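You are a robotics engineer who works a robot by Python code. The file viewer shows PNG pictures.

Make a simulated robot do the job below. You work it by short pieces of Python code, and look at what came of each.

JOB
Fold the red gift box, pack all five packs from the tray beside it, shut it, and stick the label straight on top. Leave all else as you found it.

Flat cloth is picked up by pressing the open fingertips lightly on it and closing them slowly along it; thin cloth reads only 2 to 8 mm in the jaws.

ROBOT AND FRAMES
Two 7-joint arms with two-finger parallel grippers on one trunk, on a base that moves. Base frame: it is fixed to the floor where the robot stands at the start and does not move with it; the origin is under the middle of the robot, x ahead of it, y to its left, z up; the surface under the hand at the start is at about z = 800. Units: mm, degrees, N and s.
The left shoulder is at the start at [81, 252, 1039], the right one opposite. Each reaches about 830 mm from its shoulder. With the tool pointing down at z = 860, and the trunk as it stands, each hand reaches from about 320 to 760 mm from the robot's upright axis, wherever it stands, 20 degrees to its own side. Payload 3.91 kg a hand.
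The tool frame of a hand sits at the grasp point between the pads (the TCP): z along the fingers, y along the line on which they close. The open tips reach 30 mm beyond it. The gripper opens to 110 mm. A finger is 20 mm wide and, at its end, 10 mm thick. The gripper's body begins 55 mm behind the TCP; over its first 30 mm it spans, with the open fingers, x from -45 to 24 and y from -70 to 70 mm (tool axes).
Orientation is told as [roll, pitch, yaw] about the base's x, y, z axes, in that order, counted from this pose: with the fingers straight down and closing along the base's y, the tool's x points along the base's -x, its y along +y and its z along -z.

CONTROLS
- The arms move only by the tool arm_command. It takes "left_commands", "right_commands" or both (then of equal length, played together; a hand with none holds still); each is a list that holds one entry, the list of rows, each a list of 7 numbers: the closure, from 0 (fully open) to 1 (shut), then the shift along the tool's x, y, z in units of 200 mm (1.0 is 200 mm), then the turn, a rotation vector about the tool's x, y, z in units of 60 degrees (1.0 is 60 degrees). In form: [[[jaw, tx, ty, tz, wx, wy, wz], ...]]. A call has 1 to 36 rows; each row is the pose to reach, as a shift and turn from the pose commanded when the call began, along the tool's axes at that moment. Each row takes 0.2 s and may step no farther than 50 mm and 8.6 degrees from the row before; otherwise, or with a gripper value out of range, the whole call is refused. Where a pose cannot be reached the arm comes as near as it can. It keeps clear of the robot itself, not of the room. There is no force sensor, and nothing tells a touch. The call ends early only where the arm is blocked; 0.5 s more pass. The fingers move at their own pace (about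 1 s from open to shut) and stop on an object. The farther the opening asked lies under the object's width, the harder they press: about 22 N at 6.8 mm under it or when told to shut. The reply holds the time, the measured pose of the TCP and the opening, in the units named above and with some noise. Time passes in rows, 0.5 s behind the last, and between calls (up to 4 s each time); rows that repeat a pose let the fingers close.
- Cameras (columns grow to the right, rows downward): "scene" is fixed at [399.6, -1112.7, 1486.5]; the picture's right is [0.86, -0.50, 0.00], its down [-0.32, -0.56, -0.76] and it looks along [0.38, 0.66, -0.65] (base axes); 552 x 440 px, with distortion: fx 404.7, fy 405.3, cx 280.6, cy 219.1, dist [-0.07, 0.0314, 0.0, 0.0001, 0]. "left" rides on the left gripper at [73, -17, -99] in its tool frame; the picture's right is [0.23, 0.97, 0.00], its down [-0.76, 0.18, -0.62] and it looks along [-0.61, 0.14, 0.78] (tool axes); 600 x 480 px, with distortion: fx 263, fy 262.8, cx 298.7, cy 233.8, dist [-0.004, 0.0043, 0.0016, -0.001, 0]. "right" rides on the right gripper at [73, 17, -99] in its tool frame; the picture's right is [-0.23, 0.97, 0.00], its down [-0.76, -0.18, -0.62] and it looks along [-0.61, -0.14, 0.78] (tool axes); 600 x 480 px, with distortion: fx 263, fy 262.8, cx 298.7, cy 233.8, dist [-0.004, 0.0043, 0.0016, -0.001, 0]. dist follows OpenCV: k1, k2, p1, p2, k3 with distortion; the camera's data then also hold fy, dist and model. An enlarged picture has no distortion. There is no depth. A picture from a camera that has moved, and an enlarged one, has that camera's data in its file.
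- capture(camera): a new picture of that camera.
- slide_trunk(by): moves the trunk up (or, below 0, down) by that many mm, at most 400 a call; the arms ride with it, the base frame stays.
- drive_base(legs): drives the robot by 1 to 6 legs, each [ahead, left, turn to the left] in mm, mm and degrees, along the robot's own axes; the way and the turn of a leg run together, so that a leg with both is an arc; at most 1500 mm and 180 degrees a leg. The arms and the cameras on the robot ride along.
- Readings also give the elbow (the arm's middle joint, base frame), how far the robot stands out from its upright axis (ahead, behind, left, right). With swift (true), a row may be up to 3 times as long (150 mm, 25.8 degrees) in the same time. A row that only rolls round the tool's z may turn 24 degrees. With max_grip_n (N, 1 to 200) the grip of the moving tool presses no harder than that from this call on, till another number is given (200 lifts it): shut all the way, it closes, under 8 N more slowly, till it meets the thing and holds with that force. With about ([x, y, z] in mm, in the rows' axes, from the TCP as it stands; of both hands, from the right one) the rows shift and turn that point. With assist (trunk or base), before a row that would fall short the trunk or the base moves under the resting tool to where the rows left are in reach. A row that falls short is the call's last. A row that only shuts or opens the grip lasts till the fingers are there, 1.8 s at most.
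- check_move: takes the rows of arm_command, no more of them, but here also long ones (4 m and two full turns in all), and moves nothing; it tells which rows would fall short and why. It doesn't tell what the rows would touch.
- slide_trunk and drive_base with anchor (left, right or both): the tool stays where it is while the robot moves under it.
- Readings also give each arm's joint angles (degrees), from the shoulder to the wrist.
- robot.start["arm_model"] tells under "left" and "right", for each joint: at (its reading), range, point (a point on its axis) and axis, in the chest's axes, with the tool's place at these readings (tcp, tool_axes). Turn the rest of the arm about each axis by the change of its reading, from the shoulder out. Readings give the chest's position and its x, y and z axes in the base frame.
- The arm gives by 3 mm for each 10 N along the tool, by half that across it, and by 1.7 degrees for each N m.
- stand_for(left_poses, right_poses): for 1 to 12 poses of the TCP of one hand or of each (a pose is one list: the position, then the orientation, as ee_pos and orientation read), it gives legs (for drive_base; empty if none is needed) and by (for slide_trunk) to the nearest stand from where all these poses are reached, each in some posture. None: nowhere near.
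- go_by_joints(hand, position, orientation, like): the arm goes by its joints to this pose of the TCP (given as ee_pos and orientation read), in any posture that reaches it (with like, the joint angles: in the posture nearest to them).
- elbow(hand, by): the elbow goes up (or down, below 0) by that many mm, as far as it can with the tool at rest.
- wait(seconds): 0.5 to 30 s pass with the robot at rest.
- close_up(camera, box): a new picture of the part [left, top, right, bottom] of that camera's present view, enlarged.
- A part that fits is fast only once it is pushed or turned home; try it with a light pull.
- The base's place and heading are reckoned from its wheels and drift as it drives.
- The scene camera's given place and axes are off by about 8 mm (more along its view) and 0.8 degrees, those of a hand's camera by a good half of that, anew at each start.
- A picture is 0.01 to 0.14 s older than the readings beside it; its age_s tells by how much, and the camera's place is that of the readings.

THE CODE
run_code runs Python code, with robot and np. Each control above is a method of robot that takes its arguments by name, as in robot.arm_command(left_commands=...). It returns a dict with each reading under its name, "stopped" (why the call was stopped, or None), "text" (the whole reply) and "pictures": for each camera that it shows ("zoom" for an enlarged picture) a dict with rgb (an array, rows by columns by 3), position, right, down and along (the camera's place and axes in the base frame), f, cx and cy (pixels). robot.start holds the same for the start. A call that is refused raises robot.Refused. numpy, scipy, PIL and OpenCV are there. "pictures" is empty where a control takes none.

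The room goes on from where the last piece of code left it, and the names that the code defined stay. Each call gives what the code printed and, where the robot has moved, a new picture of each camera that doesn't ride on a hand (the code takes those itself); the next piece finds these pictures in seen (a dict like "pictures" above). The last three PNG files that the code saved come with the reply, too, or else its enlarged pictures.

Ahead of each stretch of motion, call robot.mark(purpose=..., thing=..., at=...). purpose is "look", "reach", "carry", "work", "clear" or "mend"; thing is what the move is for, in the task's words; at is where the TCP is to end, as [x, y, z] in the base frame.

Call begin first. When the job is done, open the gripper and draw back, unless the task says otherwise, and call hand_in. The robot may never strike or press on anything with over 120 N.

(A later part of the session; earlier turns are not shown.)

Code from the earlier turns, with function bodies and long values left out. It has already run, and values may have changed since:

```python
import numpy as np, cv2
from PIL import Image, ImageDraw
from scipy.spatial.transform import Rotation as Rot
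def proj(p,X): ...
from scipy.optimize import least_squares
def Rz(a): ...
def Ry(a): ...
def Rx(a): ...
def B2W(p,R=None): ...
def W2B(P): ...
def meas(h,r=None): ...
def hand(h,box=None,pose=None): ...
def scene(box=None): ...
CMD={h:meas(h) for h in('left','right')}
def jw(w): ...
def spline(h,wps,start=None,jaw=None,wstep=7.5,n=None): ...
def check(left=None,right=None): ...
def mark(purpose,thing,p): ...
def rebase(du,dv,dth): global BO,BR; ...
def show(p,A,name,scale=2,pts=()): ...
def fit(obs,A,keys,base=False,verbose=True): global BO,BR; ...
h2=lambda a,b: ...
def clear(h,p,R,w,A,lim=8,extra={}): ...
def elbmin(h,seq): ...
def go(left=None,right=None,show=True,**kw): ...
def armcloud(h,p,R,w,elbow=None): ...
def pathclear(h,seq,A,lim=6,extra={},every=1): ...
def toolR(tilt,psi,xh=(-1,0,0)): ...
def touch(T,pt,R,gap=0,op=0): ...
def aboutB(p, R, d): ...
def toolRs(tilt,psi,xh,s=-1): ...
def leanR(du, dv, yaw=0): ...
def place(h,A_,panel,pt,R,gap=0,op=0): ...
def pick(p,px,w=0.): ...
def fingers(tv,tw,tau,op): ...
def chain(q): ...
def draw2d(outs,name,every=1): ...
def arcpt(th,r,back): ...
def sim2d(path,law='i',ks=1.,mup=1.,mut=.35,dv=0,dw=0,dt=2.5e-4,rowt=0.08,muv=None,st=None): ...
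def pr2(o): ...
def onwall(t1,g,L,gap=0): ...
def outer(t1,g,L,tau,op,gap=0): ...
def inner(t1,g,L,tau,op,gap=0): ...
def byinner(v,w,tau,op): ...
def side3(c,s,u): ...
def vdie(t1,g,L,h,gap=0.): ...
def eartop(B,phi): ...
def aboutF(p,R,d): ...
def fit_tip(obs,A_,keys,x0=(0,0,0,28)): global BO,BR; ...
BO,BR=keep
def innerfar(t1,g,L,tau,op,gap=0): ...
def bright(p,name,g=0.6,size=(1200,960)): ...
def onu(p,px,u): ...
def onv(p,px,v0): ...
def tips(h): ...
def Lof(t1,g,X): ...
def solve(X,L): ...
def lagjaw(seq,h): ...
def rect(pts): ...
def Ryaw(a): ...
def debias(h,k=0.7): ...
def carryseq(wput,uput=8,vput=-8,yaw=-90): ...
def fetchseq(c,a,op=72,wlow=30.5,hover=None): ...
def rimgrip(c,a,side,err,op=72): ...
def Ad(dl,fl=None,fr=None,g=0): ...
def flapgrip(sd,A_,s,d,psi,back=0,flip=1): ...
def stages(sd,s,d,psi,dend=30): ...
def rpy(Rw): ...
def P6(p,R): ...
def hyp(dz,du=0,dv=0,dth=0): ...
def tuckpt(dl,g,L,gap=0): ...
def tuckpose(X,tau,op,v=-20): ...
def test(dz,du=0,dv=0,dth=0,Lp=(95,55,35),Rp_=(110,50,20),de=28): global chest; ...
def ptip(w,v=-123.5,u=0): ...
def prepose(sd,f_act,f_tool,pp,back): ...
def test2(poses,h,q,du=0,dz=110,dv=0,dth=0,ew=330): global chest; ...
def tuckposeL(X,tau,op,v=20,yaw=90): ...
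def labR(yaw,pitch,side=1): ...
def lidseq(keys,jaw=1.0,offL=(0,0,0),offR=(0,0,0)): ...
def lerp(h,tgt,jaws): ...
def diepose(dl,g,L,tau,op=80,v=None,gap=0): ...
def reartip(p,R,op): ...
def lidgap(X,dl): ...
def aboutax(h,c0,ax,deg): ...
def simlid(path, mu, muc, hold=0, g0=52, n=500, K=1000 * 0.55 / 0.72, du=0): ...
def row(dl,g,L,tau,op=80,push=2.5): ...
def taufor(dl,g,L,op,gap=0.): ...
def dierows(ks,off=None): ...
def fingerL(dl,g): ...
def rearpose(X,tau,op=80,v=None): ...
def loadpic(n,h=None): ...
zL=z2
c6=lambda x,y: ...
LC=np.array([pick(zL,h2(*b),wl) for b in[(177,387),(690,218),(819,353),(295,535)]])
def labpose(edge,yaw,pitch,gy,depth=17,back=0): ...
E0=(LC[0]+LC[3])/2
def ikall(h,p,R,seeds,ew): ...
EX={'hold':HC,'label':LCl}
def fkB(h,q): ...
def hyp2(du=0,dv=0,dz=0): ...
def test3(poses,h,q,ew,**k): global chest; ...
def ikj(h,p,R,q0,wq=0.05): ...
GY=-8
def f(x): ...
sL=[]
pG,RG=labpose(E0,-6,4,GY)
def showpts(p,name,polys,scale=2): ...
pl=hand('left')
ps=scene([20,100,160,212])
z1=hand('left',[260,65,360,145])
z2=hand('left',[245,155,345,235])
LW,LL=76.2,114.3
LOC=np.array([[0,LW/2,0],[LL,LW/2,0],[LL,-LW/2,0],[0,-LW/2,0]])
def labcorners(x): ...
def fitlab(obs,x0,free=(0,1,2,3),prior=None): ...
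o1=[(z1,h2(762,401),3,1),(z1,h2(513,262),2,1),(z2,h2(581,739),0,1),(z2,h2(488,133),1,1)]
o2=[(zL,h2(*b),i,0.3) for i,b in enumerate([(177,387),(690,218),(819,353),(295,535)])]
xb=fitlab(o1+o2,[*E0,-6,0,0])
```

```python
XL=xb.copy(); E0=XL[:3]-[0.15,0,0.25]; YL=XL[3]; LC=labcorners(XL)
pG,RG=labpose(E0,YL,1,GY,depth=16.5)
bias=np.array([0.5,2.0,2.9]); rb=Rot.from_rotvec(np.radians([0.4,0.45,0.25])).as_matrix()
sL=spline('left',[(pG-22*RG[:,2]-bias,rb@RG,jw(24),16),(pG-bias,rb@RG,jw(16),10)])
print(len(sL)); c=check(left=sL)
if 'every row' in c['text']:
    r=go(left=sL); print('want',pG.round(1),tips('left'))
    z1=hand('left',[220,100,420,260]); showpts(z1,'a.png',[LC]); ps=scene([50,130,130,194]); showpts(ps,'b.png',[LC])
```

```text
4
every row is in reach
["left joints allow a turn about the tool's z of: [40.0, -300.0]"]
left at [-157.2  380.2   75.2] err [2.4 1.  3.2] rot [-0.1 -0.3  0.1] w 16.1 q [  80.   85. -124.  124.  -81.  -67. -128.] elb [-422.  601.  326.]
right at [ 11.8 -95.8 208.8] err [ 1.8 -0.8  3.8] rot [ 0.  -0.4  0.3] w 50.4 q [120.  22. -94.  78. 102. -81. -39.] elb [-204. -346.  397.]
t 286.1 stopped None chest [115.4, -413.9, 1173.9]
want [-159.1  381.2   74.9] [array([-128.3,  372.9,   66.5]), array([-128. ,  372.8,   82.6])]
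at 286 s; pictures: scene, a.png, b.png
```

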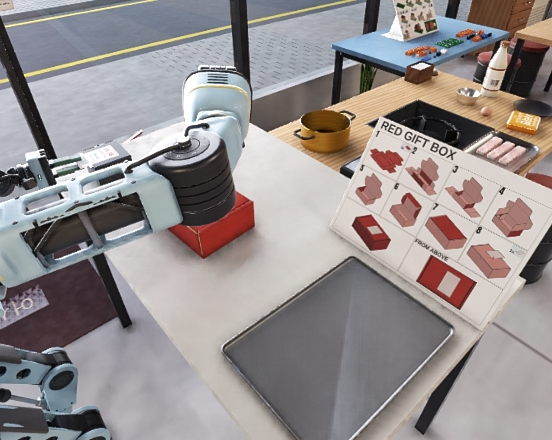

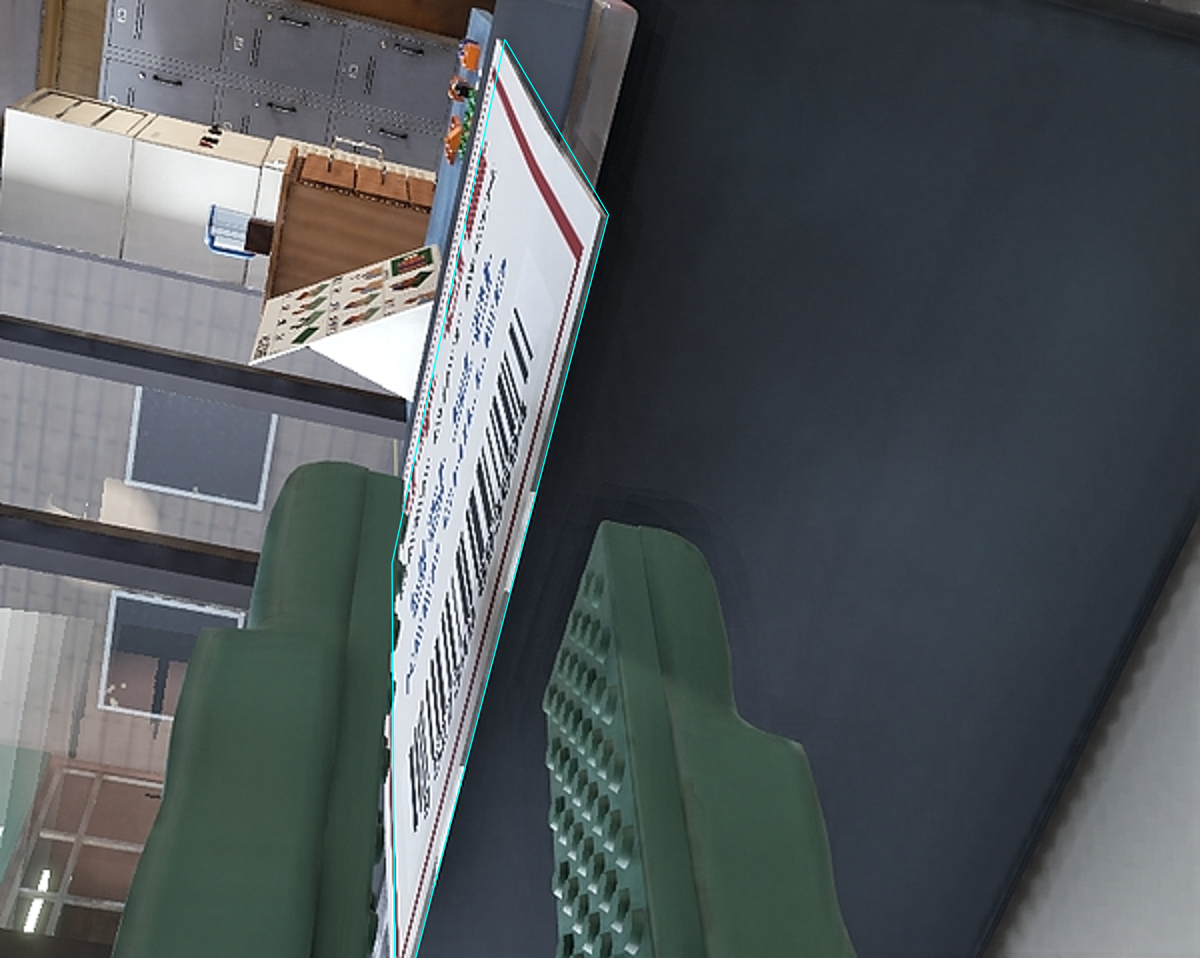

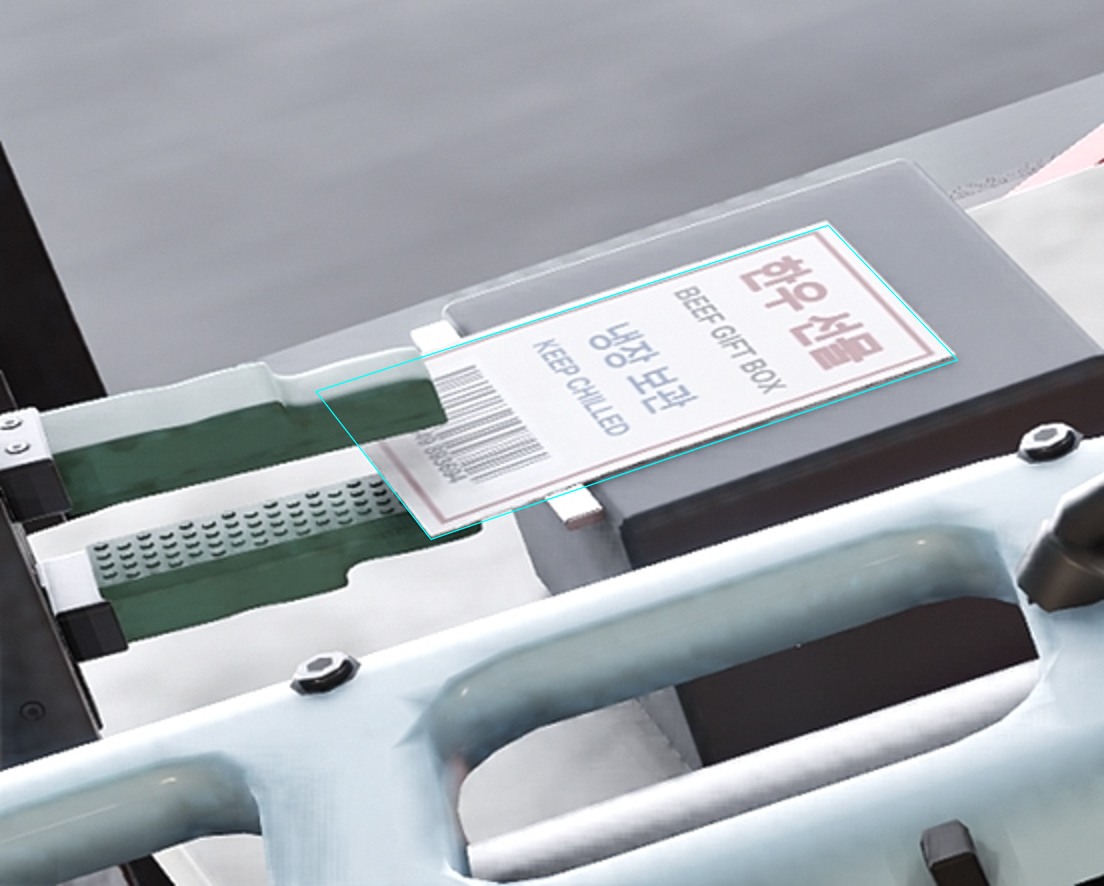

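```python
pc,Rc_=W2B(CMD['left'][0]),BR.T@CMD['left'][1]
Pm,Rm=meas('left'); pm,Rmb=W2B(Pm),BR.T@Rm
lx=Rz(YL)[:,0]; ly=Rz(YL)[:,1]; far=E0+LL*lx
sL=[CMD['left']+(1.0,)]
for a,up in[(1.5,0.5),(4,1.5),(7,4),(8,12)]:
    Q=Rot.from_rotvec(ly*np.radians(a)).as_matrix(); sL.append(B2W(far+Q@(pc-far)+[0,0,up],Q@Rc_)+(1.0,))
print([W2B(s[0]).round(1).tolist() for s in sL]); c=check(left=sL)
if 'every row' in c['text']:
    mark('work','label, peeled off its holder',W2B(sL[-1][0]))
    r=go(left=sL)
    LCt=(LC-pm)@Rmb   # label corners in the tool frame at the pinch
    Pm,Rm=meas('left'); LCn=W2B(Pm)+LCt@(BR.T@Rm).T; print(LCn.round(1))
    z1=hand('left',[220,90,440,266]); showpts(z1,'a.png',[LCn]); ps=scene([50,120,140,192]); showpts(ps,'b.png',[LCn])
```

```text
[[-159.6, 379.2, 72.0], [-159.6, 379.2, 75.8], [-159.5, 379.2, 82.4], [-159.0, 379.1, 91.6], [-158.8, 379.1, 101.8]]
every row is in reach
["left joints allow a turn about the tool's z of: [40.0, -300.0]"]
left at [-157.2  380.1  104.3] err [1.6 1.  2.5] rot [-0.  -0.6  0. ] w 0.3 q [  84.   94. -120.  133.  -73.  -52. -133.] elb [-463.  610.  350.]
right at [ 11.9 -95.9 208.3] err [ 1.9 -0.9  3.3] rot [ 0.  -0.4  0.3] w 50.4 q [120.  22. -94.  78. 102. -81. -39.] elb [-204. -348.  396.]
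t 287.8 stopped None chest [115.5, -413.9, 1173.9]
[[-142.   413.2  102.6]
 [ -29.5  400.2   87.2]
 [ -38.3  324.5   87. ]
 [-150.8  337.6  102.4]]
at 288 s; pictures: scene, a.png, b.png
```

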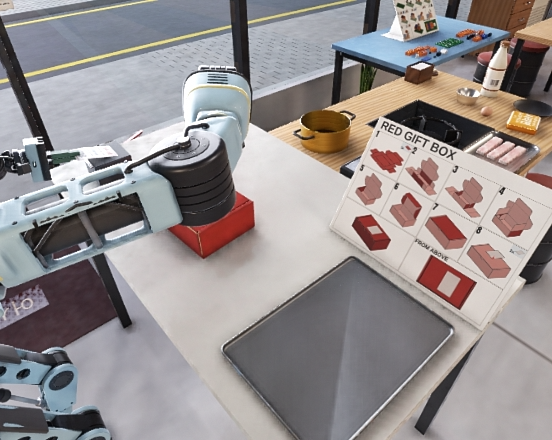

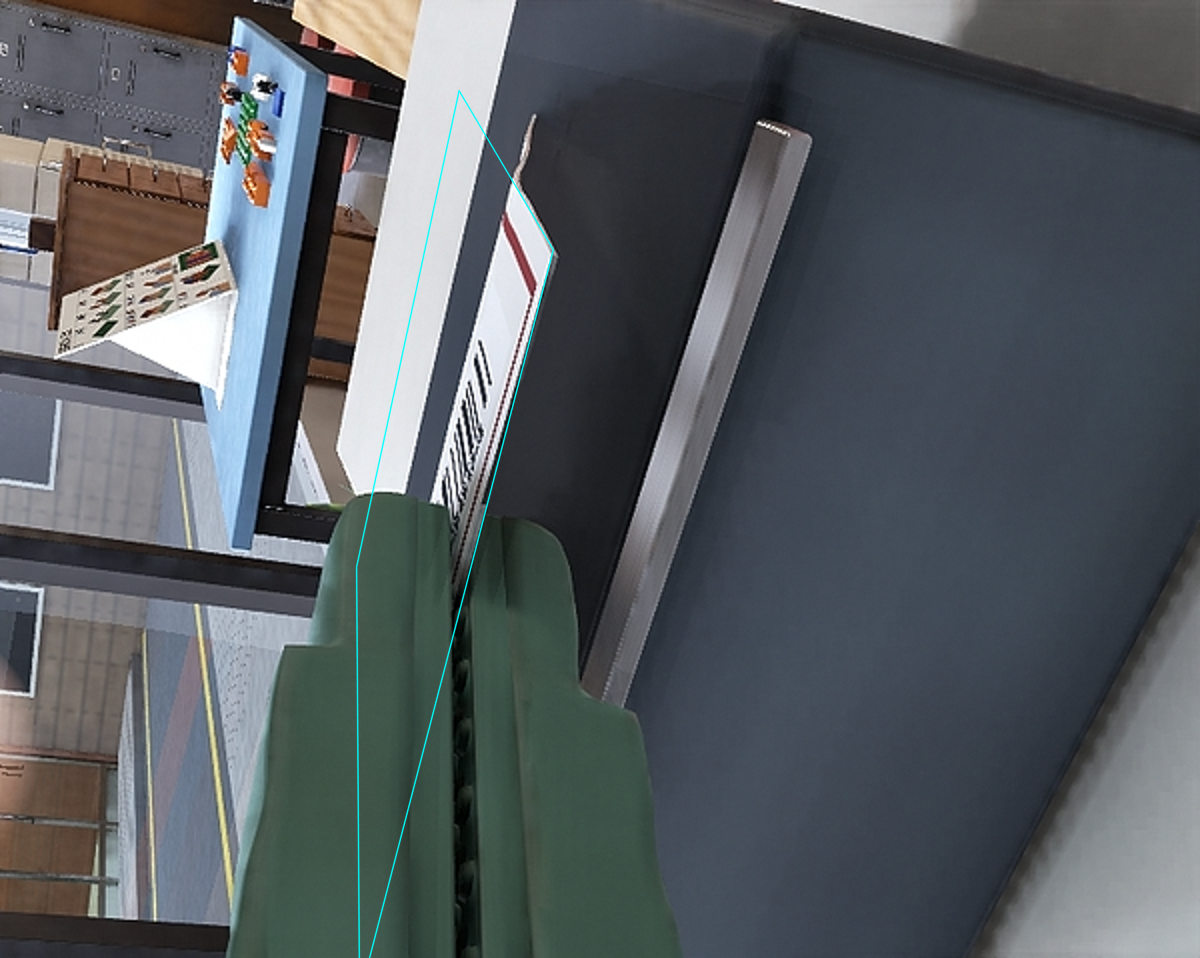

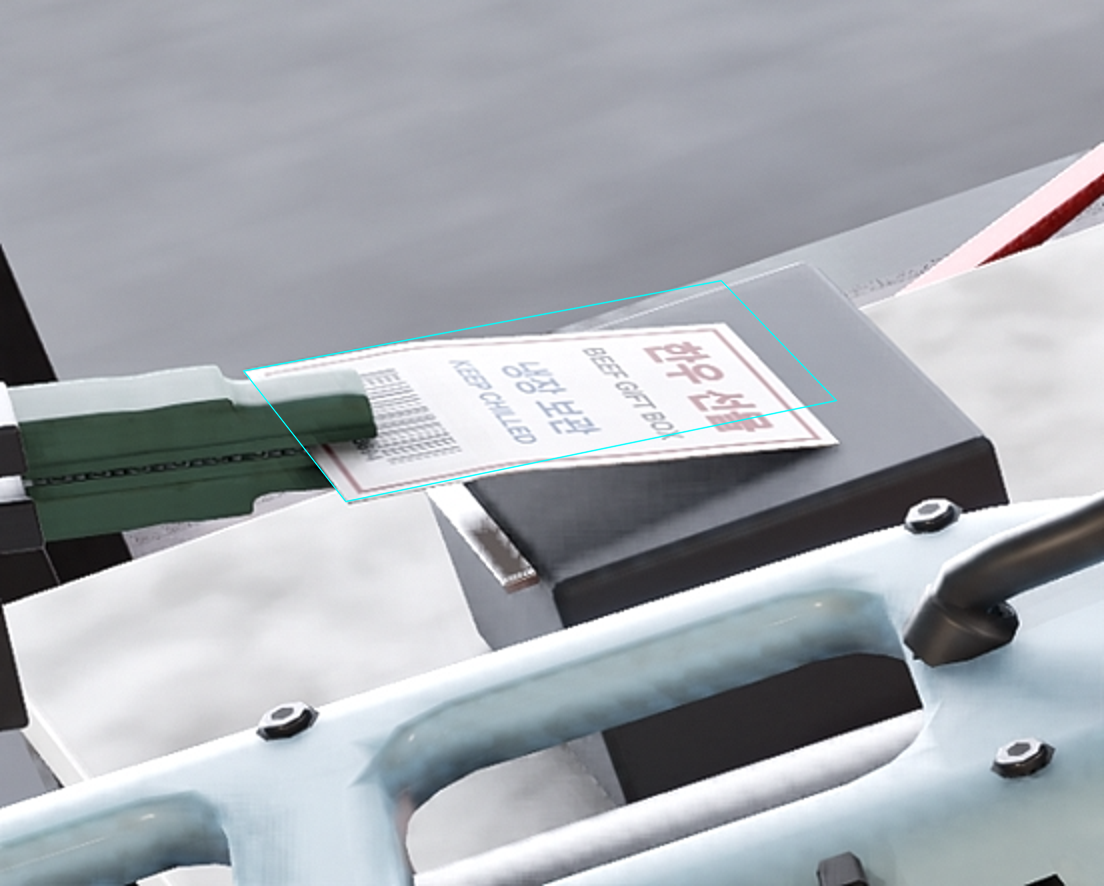

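```python
print(pick(ps,h2(838,444),75).round(1),pick(ps,h2(726,323),75).round(1),LC[[2,1]].round(1))
pc,Rc_=W2B(CMD['left'][0]),BR.T@CMD['left'][1]
sL=spline('left',[(pc+[2,0,18],Rc_,1.0,10),(pc+[4,-8,42],Rc_,1.0,14)])
print(len(sL)); c=check(left=sL)
if 'every row' in c['text']:
    mark('carry','label',(-66,5,112))
    r=go(left=sL)
    Pm,Rm=meas('left'); LCn=W2B(Pm)+LCt@(BR.T@Rm).T; print(LCn.round(1))
    z1=hand('left',[220,90,440,266]); showpts(z1,'a.png',[LCn]); ps=scene([50,110,140,182]); showpts(ps,'b.png',[LCn])
```

```text
[-40.6 326.   75. ] [-31.2 401.6  75. ] [[-37.2 324.6  74.9]
 [-28.4 400.3  74.9]]
4
every row is in reach
["left joints allow a turn about the tool's z of: [30.0, -320.0]"]
left at [-154.2  373.   147.3] err [0.6 1.9 3.5] rot [-0.  -0.6  0. ] w 0.3 q [  86.   99. -114.  140.  -66.  -46. -139.] elb [-486.  610.  369.]
right at [ 11.8 -96.  208.4] err [ 1.8 -1.   3.4] rot [ 0.  -0.4  0.3] w 50.4 q [120.  22. -94.  78. 102. -81. -39.] elb [-204. -348.  396.]
t 289.0 stopped None chest [115.4, -414.0, 1173.9]
[[-139.   406.2  145.6]
 [ -26.5  393.1  130.2]
 [ -35.3  317.4  130. ]
 [-147.8  330.5  145.4]]
at 289 s; pictures: scene, a.png, b.png
```

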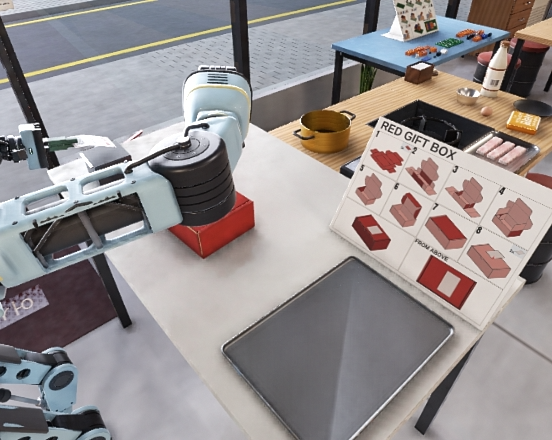

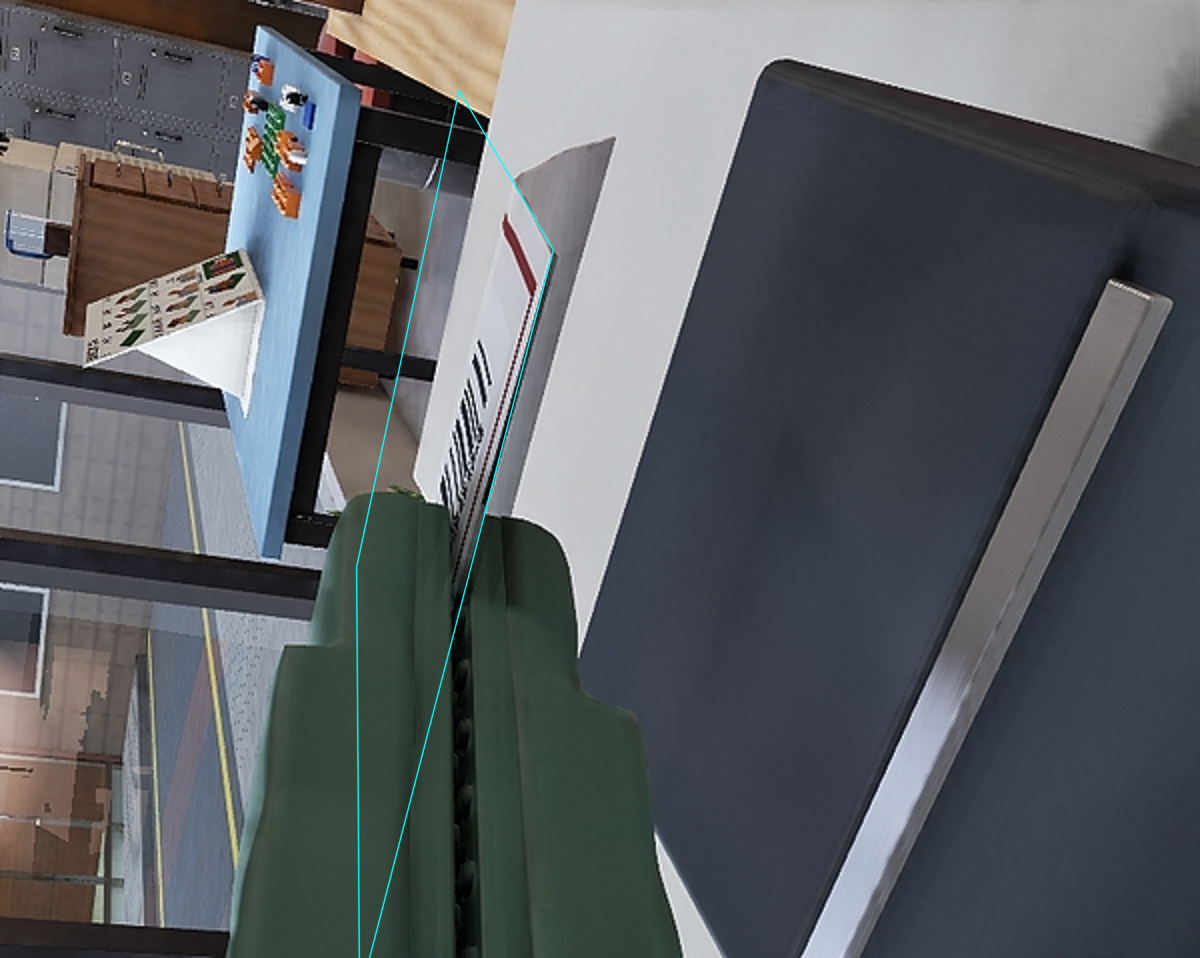

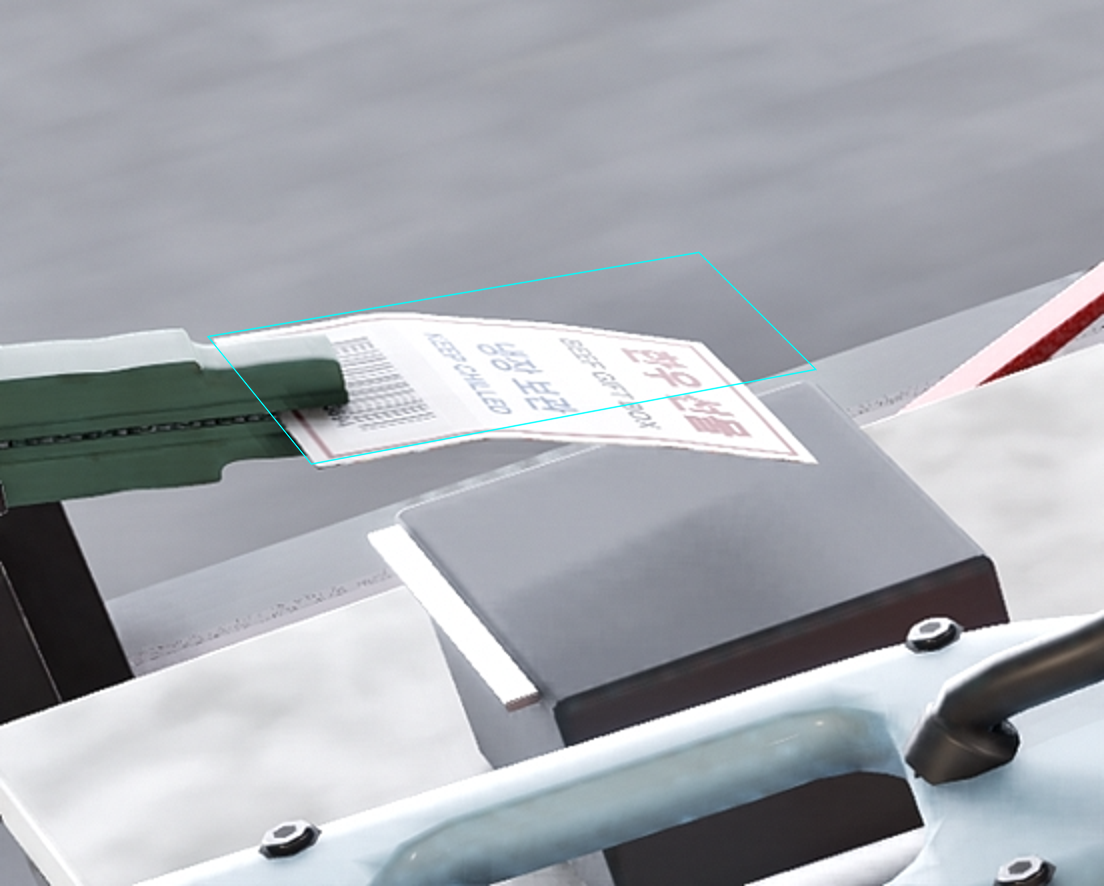

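```python
SG=LL/3
def labpts(x):
    # x: near edge middle (3), yaw, pitch, roll, bend1, bend2 -> 4 stations x (left,right)
    Q=Rz(x[3])@Ry(x[4])@Rx(x[5]); c=np.array(x[:3],float); out=[]
    for b in(0,x[6],x[7],None):
        out.append([c+Q[:,1]*LW/2,c-Q[:,1]*LW/2])
        if b is None: break
        Q=Q@Ry(b); c=c+Q[:,0]*SG
    return np.array(out)
def fitlab2(obs,x0,free):
    free=list(free)
    def f(y):
        x=np.array(x0,float); x[free]=y; C=labpts(x); r=[]
        for p,px,i,s,wt in obs:
            X=B2W(C[i,s]); r+=list(wt*(proj(p,X)[0]-px)/p['f']*np.linalg.norm(X-p['position']))
        return np.array(r)
    s=least_squares(f,np.array(x0,float)[free]); x=np.array(x0,float); x[free]=s.x; print('label',x.round(2),'res',f(s.x).round(1)); return x
En=(LCn[0]+LCn[3])/2
obs=[(ps,h2(818,463),3,1,.5),(ps,h2(703,342),3,0,.5),(ps,h2(320,466),0,1,.5),(ps,h2(212,336),0,0,.5),(z1,h2(615,137),3,1,1),(z1,h2(562,151),2,1,.5),(z1,h2(518,176),1,1,.5),(z1,h2(553,251),0,1,1)]
xl=fitlab2(obs,[*En,YL,7.8,0,18,6],range(8)); print(En, labpts(xl).mean(1).round(1))
pr_=hand('right'); A=Ad(91.9,g=88); A['F']=88
z2=hand('right',[170,0,450,224]); show(z2,A,'a.png')
z3=hand('right',[260,210,420,338]); show(z3,A,'b.png')
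z4=hand('right',[180,50,280,130]); show(z4,A,'c.png')
```

```text
label [-142.11  368.43  144.98   -6.35    9.11    0.24   13.29    5.33] res [ 0.2 -0.3 -0.1 -0.1 -0.2 -0.3  0.2  0.   0.2  0.   0.  -0.1 -0.   0.1  0.1 -0.1]
[-143.41  368.33  145.48] [[-142.1  368.4  145. ]
 [-104.7  364.3  138.9]
 [ -69.7  360.4  124.4]
 [ -36.2  356.7  106.7]]
at 289 s; pictures: a.png, b.png, c.png
```

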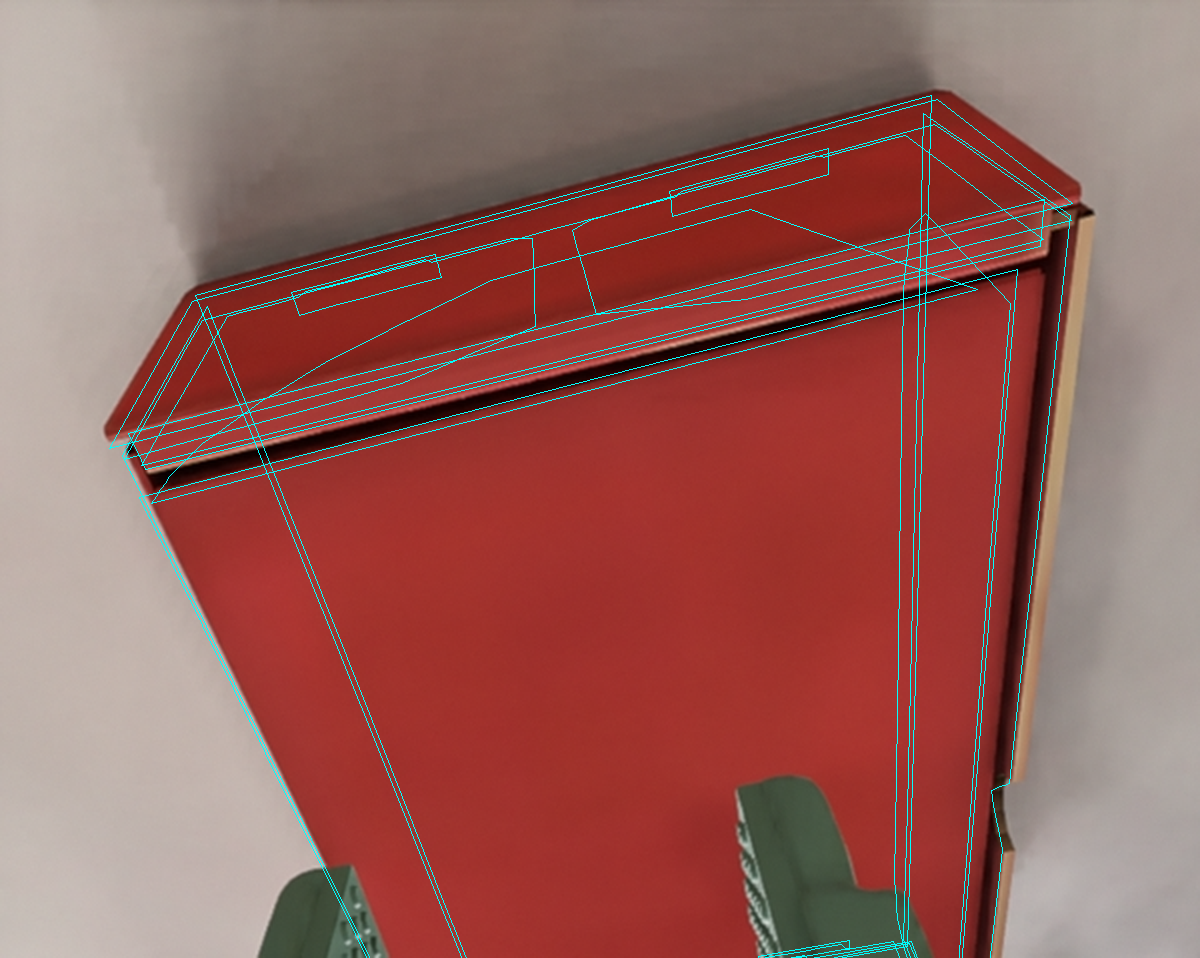

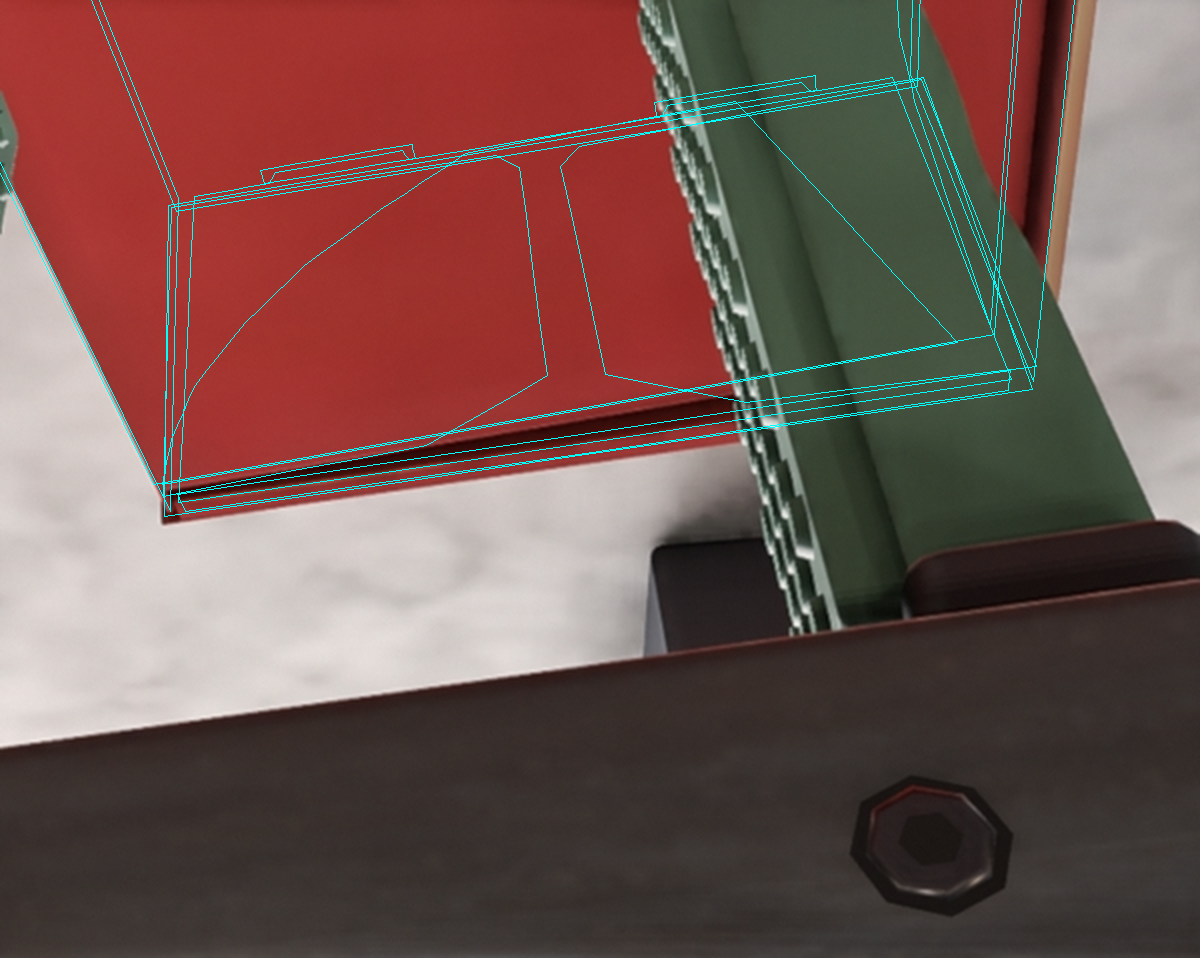

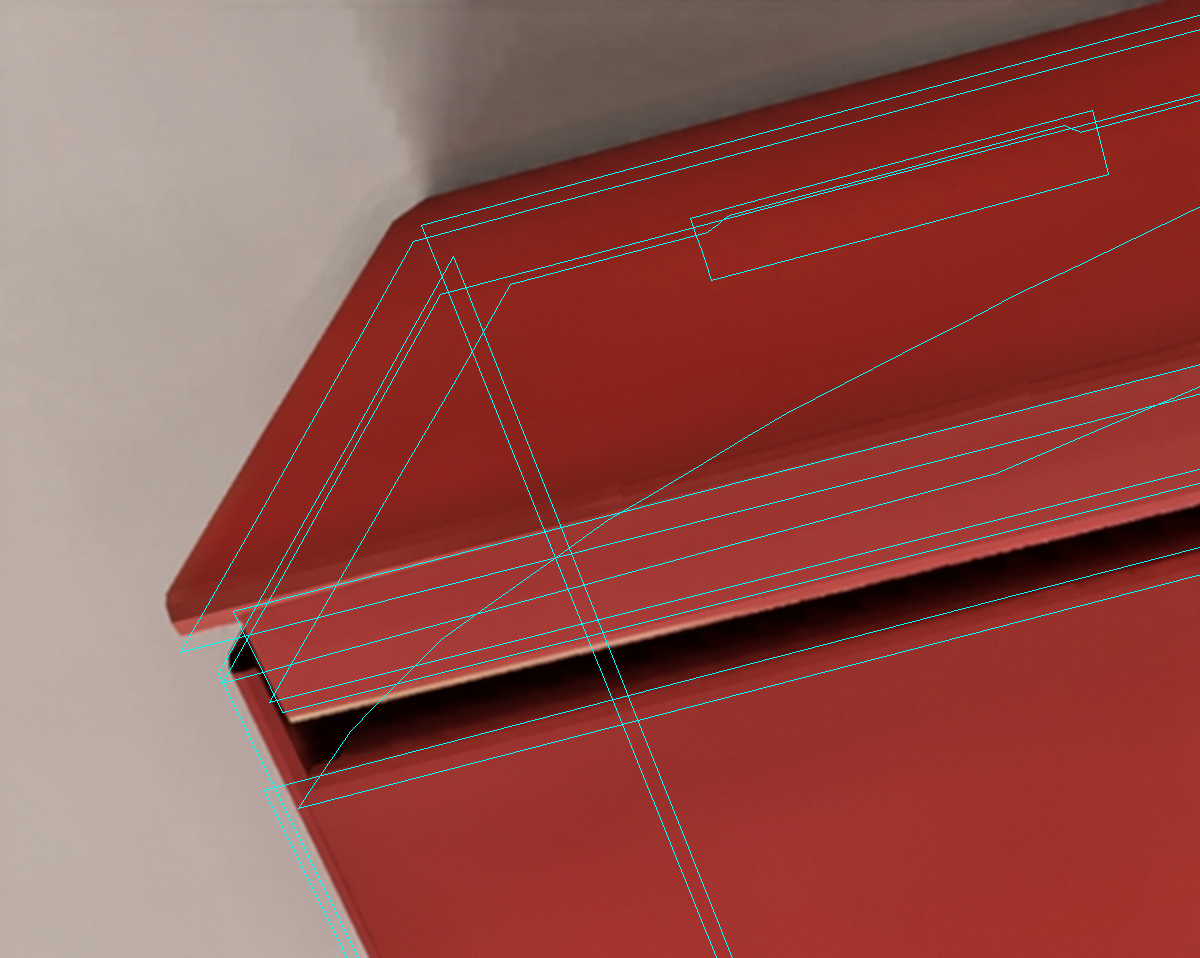

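```python
obs=[(z4,h2(172,612),'R',83,-210,1.2),(z4,h2(238,657),'B',163,-125.6,1.2),(z2,h2(1078,192),'R',-83,-210,1.2),(z2,h2(1086,215),'F',-162.6,-125.6,1.2),(z2,h2(1043,270),'lid',323.8,-118,0.4),(z2,h2(1019,781),'F',-162.6,-10.5,1.2),(z2,h2(1008,850),'F',-162.6,10.5,1.2),(z2,h2(942,91),'R',-83,-128.5,0),(z4,h2(410,208),'R',83,-128.5,0),(z3,h2(163,522),'L',83,210.6,0.4)]
x=fit(obs,A,['F','B','lid'],base=True)
```

```text
{'F': np.float64(87.6), 'B': np.float64(90.6), 'lid': np.float64(91.0)} base [-0.03 -0.03 -0.34] res mm [ 0.5  0.8 -0.2  0.2 -0.   1.   0.2 -0.1  0.2 -0.2 -0.5  0.5  0.3 -0.1 -0.1 -1.1 -0.3 -0.8 -0.1  0.4]
at 289 s; pictures: none, as the robot has not moved
```

```python
Pm,Rm=meas('left'); Qw=BR@Rz(xl[3])@Ry(xl[4])@Rx(xl[5]); Ew=B2W(xl[:3])
GR=Rm.T@Qw; GP=Rm.T@(Ew-Pm)     # first strip in the tool frame
rebase(0,0,-0.34); A.update(F=87.6,B=90.6,lid=91.0)
def toolfor(E,yaw,pitch,roll=0):
    R=Rz(yaw)@Ry(pitch)@Rx(roll)@GR.T; return np.array(E,float)-R@GP,R
lidw=lambda u:83.9-(80.6-u)*np.tan(np.radians(1.6))
pHv,RHv=toolfor((-48.7,0,136),0,9); print(pHv.round(1),GP.round(1))
bias=np.array([0.5,0.5,3.5]); rb=Rot.from_rotvec(np.radians([0,0.6,0])).as_matrix()
p1_,R1_=toolfor((-108,270,152),-5,9); p2_,R2_=toolfor((-62,110,150),-2,9)
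sL=spline('left',[(p1_-bias,rb@R1_,1.0,30),(p2_-bias,rb@R2_,1.0,40),(pHv-bias,rb@RHv,1.0,26)])
print(len(sL),pathclear('left',sL,A,25,EX)); elbmin('left',sL)
c=check(left=sL)
def labnow(b1=13.3,b2=5.3):
    Pm,Rm=meas('left'); Q=BR.T@Rm@GR; e=Rot.from_matrix(Q).as_euler('ZYX',degrees=True); return np.r_[W2B(Pm+Rm@GP),e,b1,b2]
def labpoly(x): C=labpts(x); return np.vstack([C[:,0],C[::-1,1]])
TGT=np.array([[u,v,lidw(u)+.4] for u,v in[(-56.5,38.1),(57.8,38.1),(57.8,-38.1),(-56.5,-38.1)]])
if 'every row' in c['text']:
    r=go(left=sL); xl=labnow(); print(xl.round(1))
    z1=hand('right',[200,100,450,300]); showpts(z1,'a.png',[labpoly(xl),TGT]); z2=hand('left',[220,90,440,266]); showpts(z2,'b.png',[labpoly(xl),TGT])
```

```text
[-61.2   3.2 138.3] [ 1.4  0.3 13. ]
12 {}
elbow min w 211.0 end [-192.  329.  211.] q min [  86.   18. -114.  116.  -58.  -96. -172.] max [  88.   94. -101.  143.  -22.  -50. -146.]
every row is in reach
["left joints allow a turn about the tool's z of: [60.0, -290.0]"]
left at [-62.9   4.9 138.9] err [-1.2  2.2  4.1] rot [-0.2 -0.4 -0.1] w 0.3 q [  96.   16. -110.  116.  -16. -100. -163.] elb [-171.  316.  254.]
right at [ 12.4 -95.6 208.5] err [ 1.8 -0.7  3.5] rot [ 0.  -0.4  0.3] w 50.4 q [120.  22. -94.  78. 102. -81. -40.] elb [-200. -352.  397.]
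t 292.0 stopped None chest [116.0, -413.6, 1174.4]
[-50.4   1.6 136.6  -0.1   9.2  -0.2  13.3   5.3]
at 292 s; pictures: scene, a.png, b.png
```

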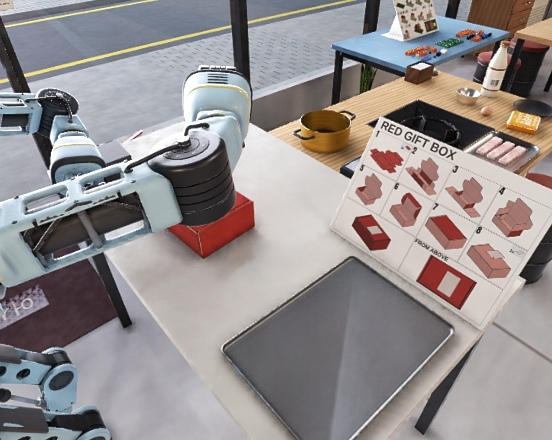

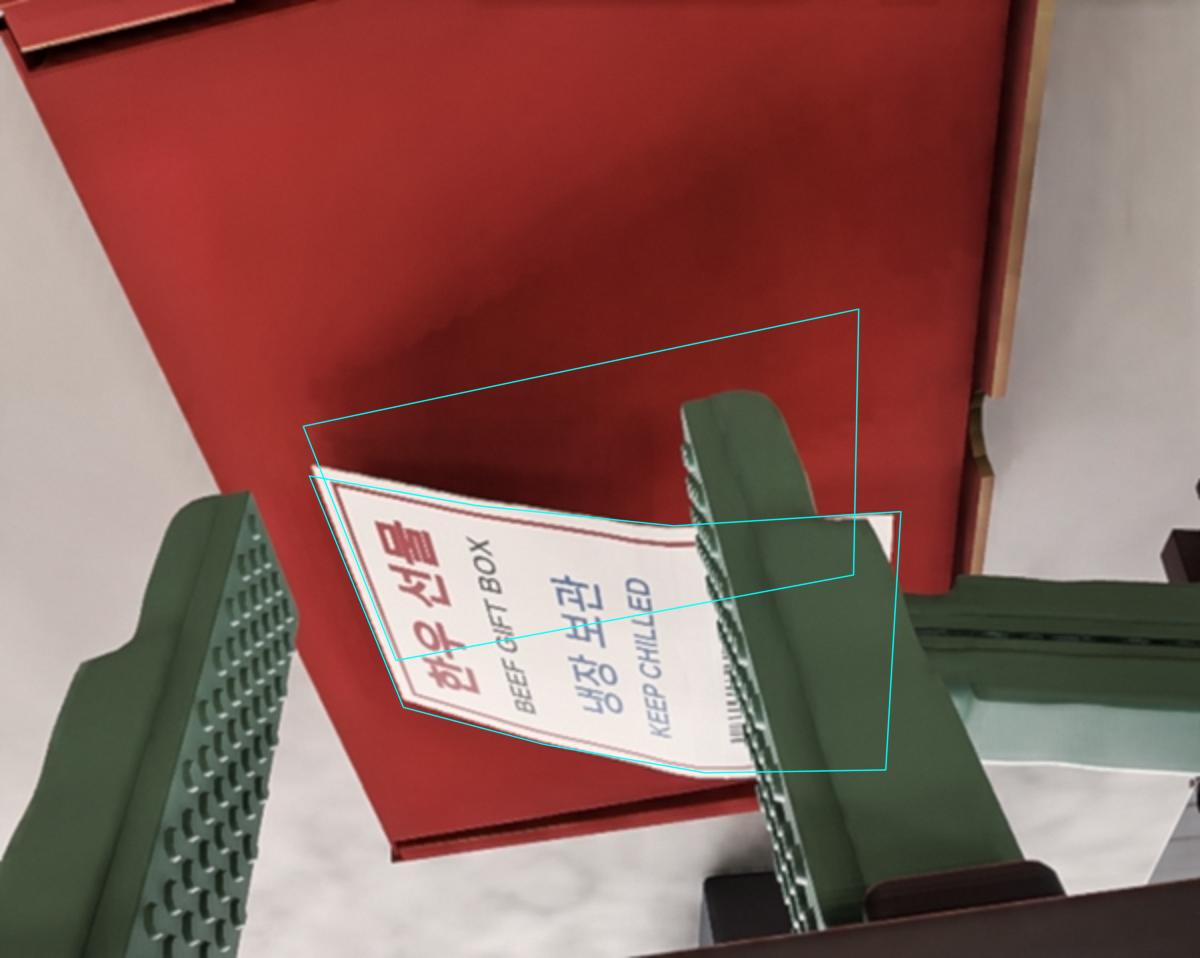

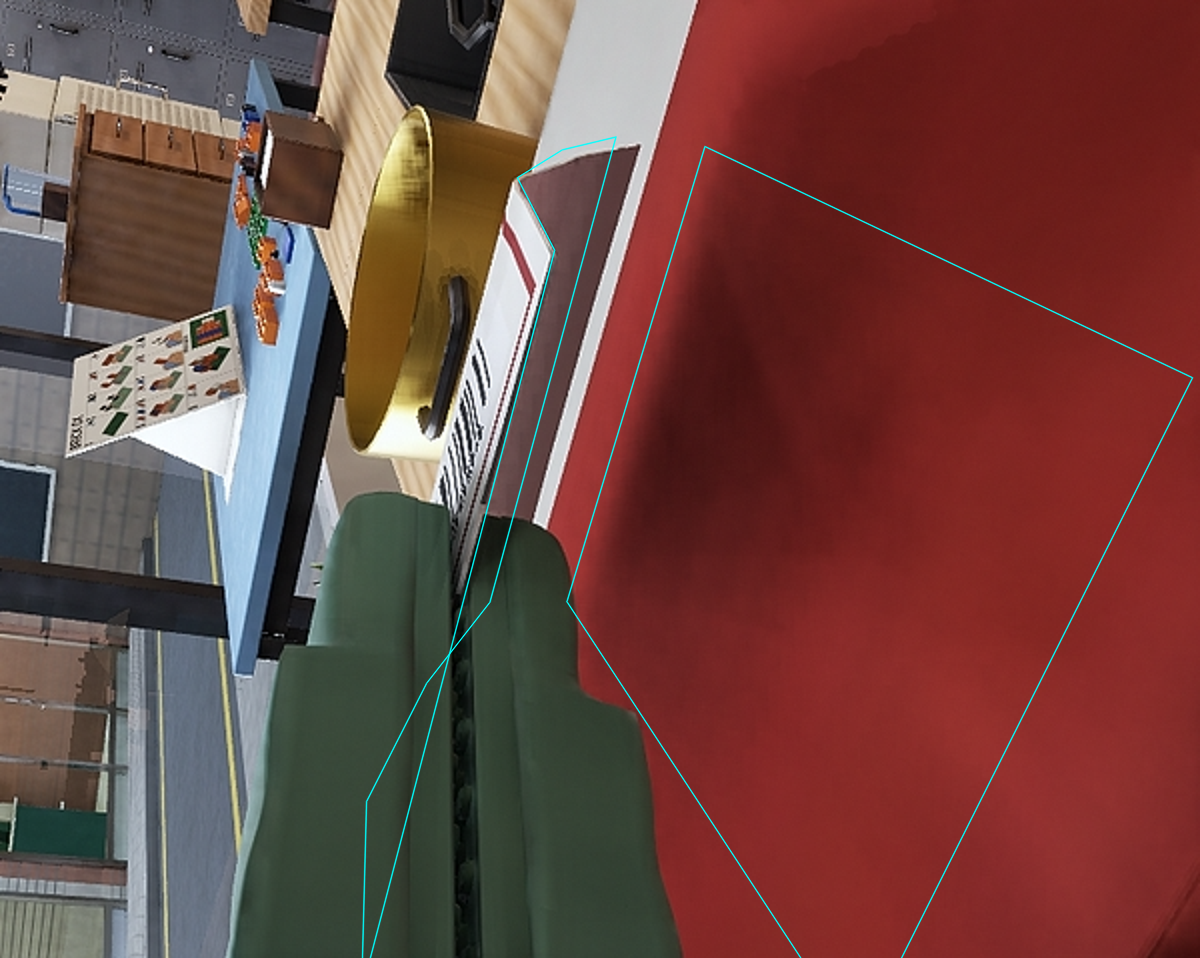

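```python
obs=[(z1,h2(313,465),3,1,1),(z1,h2(402,703),3,0,1),(z1,h2(695,776),1,0,.4),(z1,h2(895,515),0,1,1),(z2,h2(640,145),3,1,1),(z2,h2(553,252),0,1,1),(z2,h2(520,179),1,1,.5),(z2,h2(573,157),2,1,.4)]
xf=fitlab2(obs,xl,range(8)); print(labpts(xf).round(1))
z3=hand('right',[230,170,350,266]); showpts(z3,'a.png',[labpoly(xf),TGT])
```

```text
label [-48.9    2.08 137.43  -0.5   10.27   1.32  13.77   6.95] res [ 0.  -0.1  0.  -0.1  0.2  0.2 -0.1 -0.1 -0.1 -0.  -0.1  0.1  0.1  0.   0.1 -0.2]
[[[-48.4  40.2 138.3]
  [-49.4 -36.  136.6]]

 [[-10.9  39.8 131.5]
  [-11.9 -36.3 129.8]]

 [[ 23.9  39.7 116. ]
  [ 22.9 -36.4 114.3]]

 [[ 56.5  39.8  96.4]
  [ 55.6 -36.4  94.6]]]
at 292 s; pictures: a.png
```

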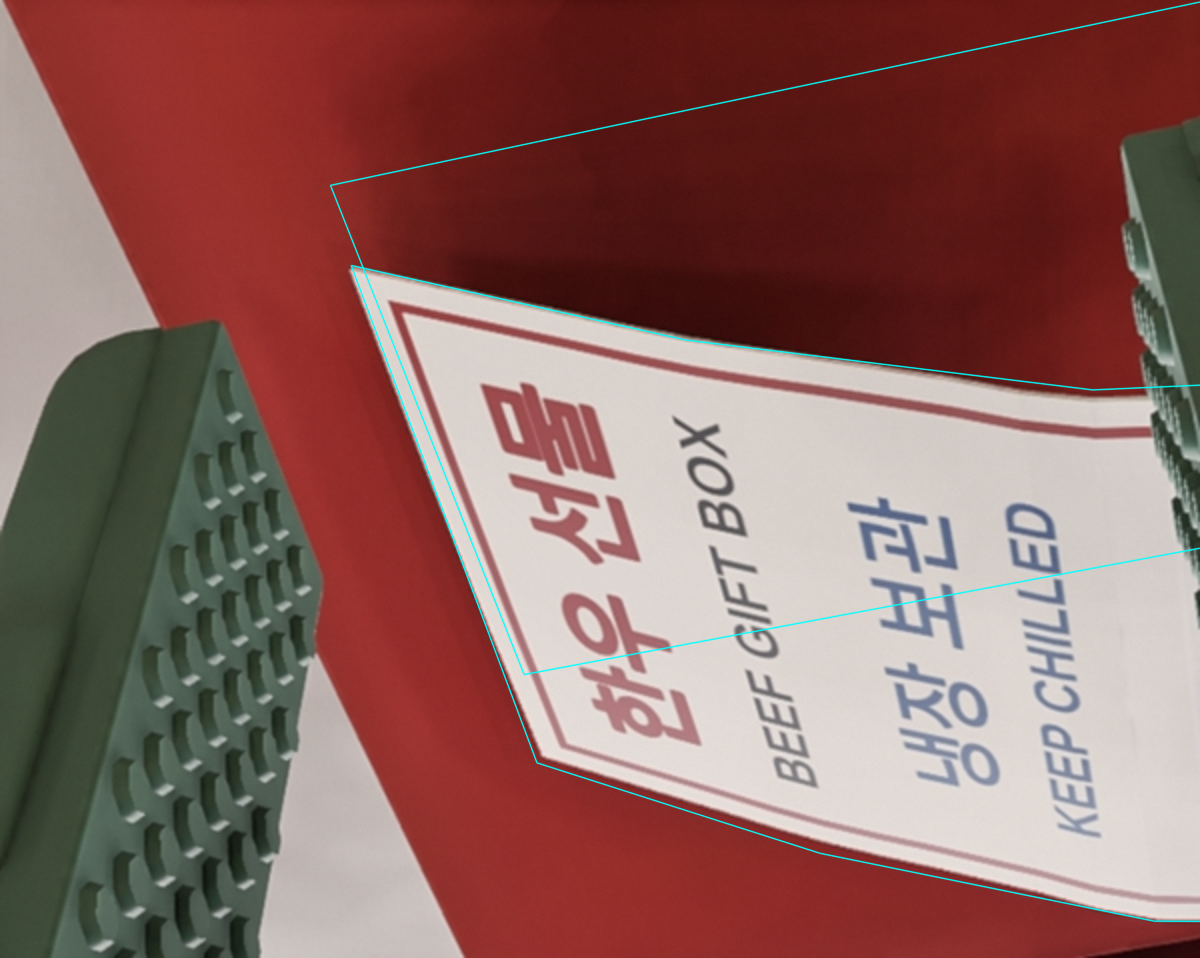

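```python
pc,Rc_=W2B(CMD['left'][0]),BR.T@CMD['left'][1]; Ec=xf[:3].copy()
def laypose(E,dpitch,f=1.0):
    Q=Rz(0.35*f)@Ry(dpitch)@Rx(-0.6*f); return B2W(np.array(E,float)+Q@(pc-Ec),Q@Rc_)+(1.0,)
sL=[laypose((-47.6,0.6,132),0,.7),laypose((-47.3,0.3,126),0),laypose((-49.2,0.3,121),0.3),laypose((-51.4,0.3,116),0.8),laypose((-53.3,0.3,109.5),1.5),laypose((-54.4,0.3,102.5),2.3)]
RP_=Ry(-2)@Ryaw(90); bR=np.array([1.0,-0.3,3.3])
tipR=lambda u,w:np.array([u,0,w])-30*RP_[:,2]-bR
sR=spline('right',[(tipR(40,125)+[-4,-22,8],Rx(3)@RP_,jw(15),30),(tipR(40,108),RP_,1.0,20)],n=6)
print([W2B(s[0]).round(0).tolist() for s in sR])
print(clear('left',W2B(sL[-1][0])+[0,0,4],BR.T@sL[-1][1],0.5,A,15))
c=check(left=sL,right=sR)
if 'every row' in c['text']:
    mark('carry','label',W2B(sL[-1][0]))
    r=go(left=sL,right=sR); xl=labnow(4,-14); print(xl.round(1),tips('left'),tips('right'))
    z1=hand('right'); showpts(z1,'a.png',[labpoly(xl),TGT]); z2=hand('left',[220,90,440,266]); showpts(z2,'b.png',[labpoly(xl),TGT]); ps=scene([150,150,250,230]); showpts(ps,'c.png',[TGT])
```

```text
[[19.0, -72.0, 193.0], [25.0, -51.0, 181.0], [31.0, -34.0, 169.0], [35.0, -20.0, 158.0], [37.0, -8.0, 146.0], [38.0, 0.0, 135.0]]
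{'tip/lid': 7.4, 'fing/F': 6.4, 'fing/lid': 7.3, 'fing/tuck': 10.5}
every row is in reach
["left joints allow a turn about the tool's z of: [50.0, -300.0]", "right joints allow a turn about the tool's z of: [210.0, -130.0]"]
left at [-68.5   1.3 103.4] err [-1.2  0.5  3. ] rot [-0.2 -0.4 -0.5] w 0.3 q [  92.   15. -112.  113.  -17.  -98. -160.] elb [-174.  312.  238.]
right at [ 39.7   0.1 137.1] err [ 1.7 -0.2  2.4] rot [ 0.1 -0.3  0.7] w 0.0 q [ 114.   -0. -100.   56.   95.  -80.  -38.] elb [-180. -224.  365.]
t 293.7 stopped None chest [116.3, -414.1, 1174.7]
[-56.2  -1.9 100.6  -0.3  11.5  -0.9   4.  -14. ] [array([-39.4,  -2.9,  97.5]), array([-39.4,  -2.9,  97.8])] [array([ 40.9,   0.1, 107.1]), array([ 40.9,   0.1, 107.1])]
at 294 s; pictures: scene, a.png, b.png, c.png
```

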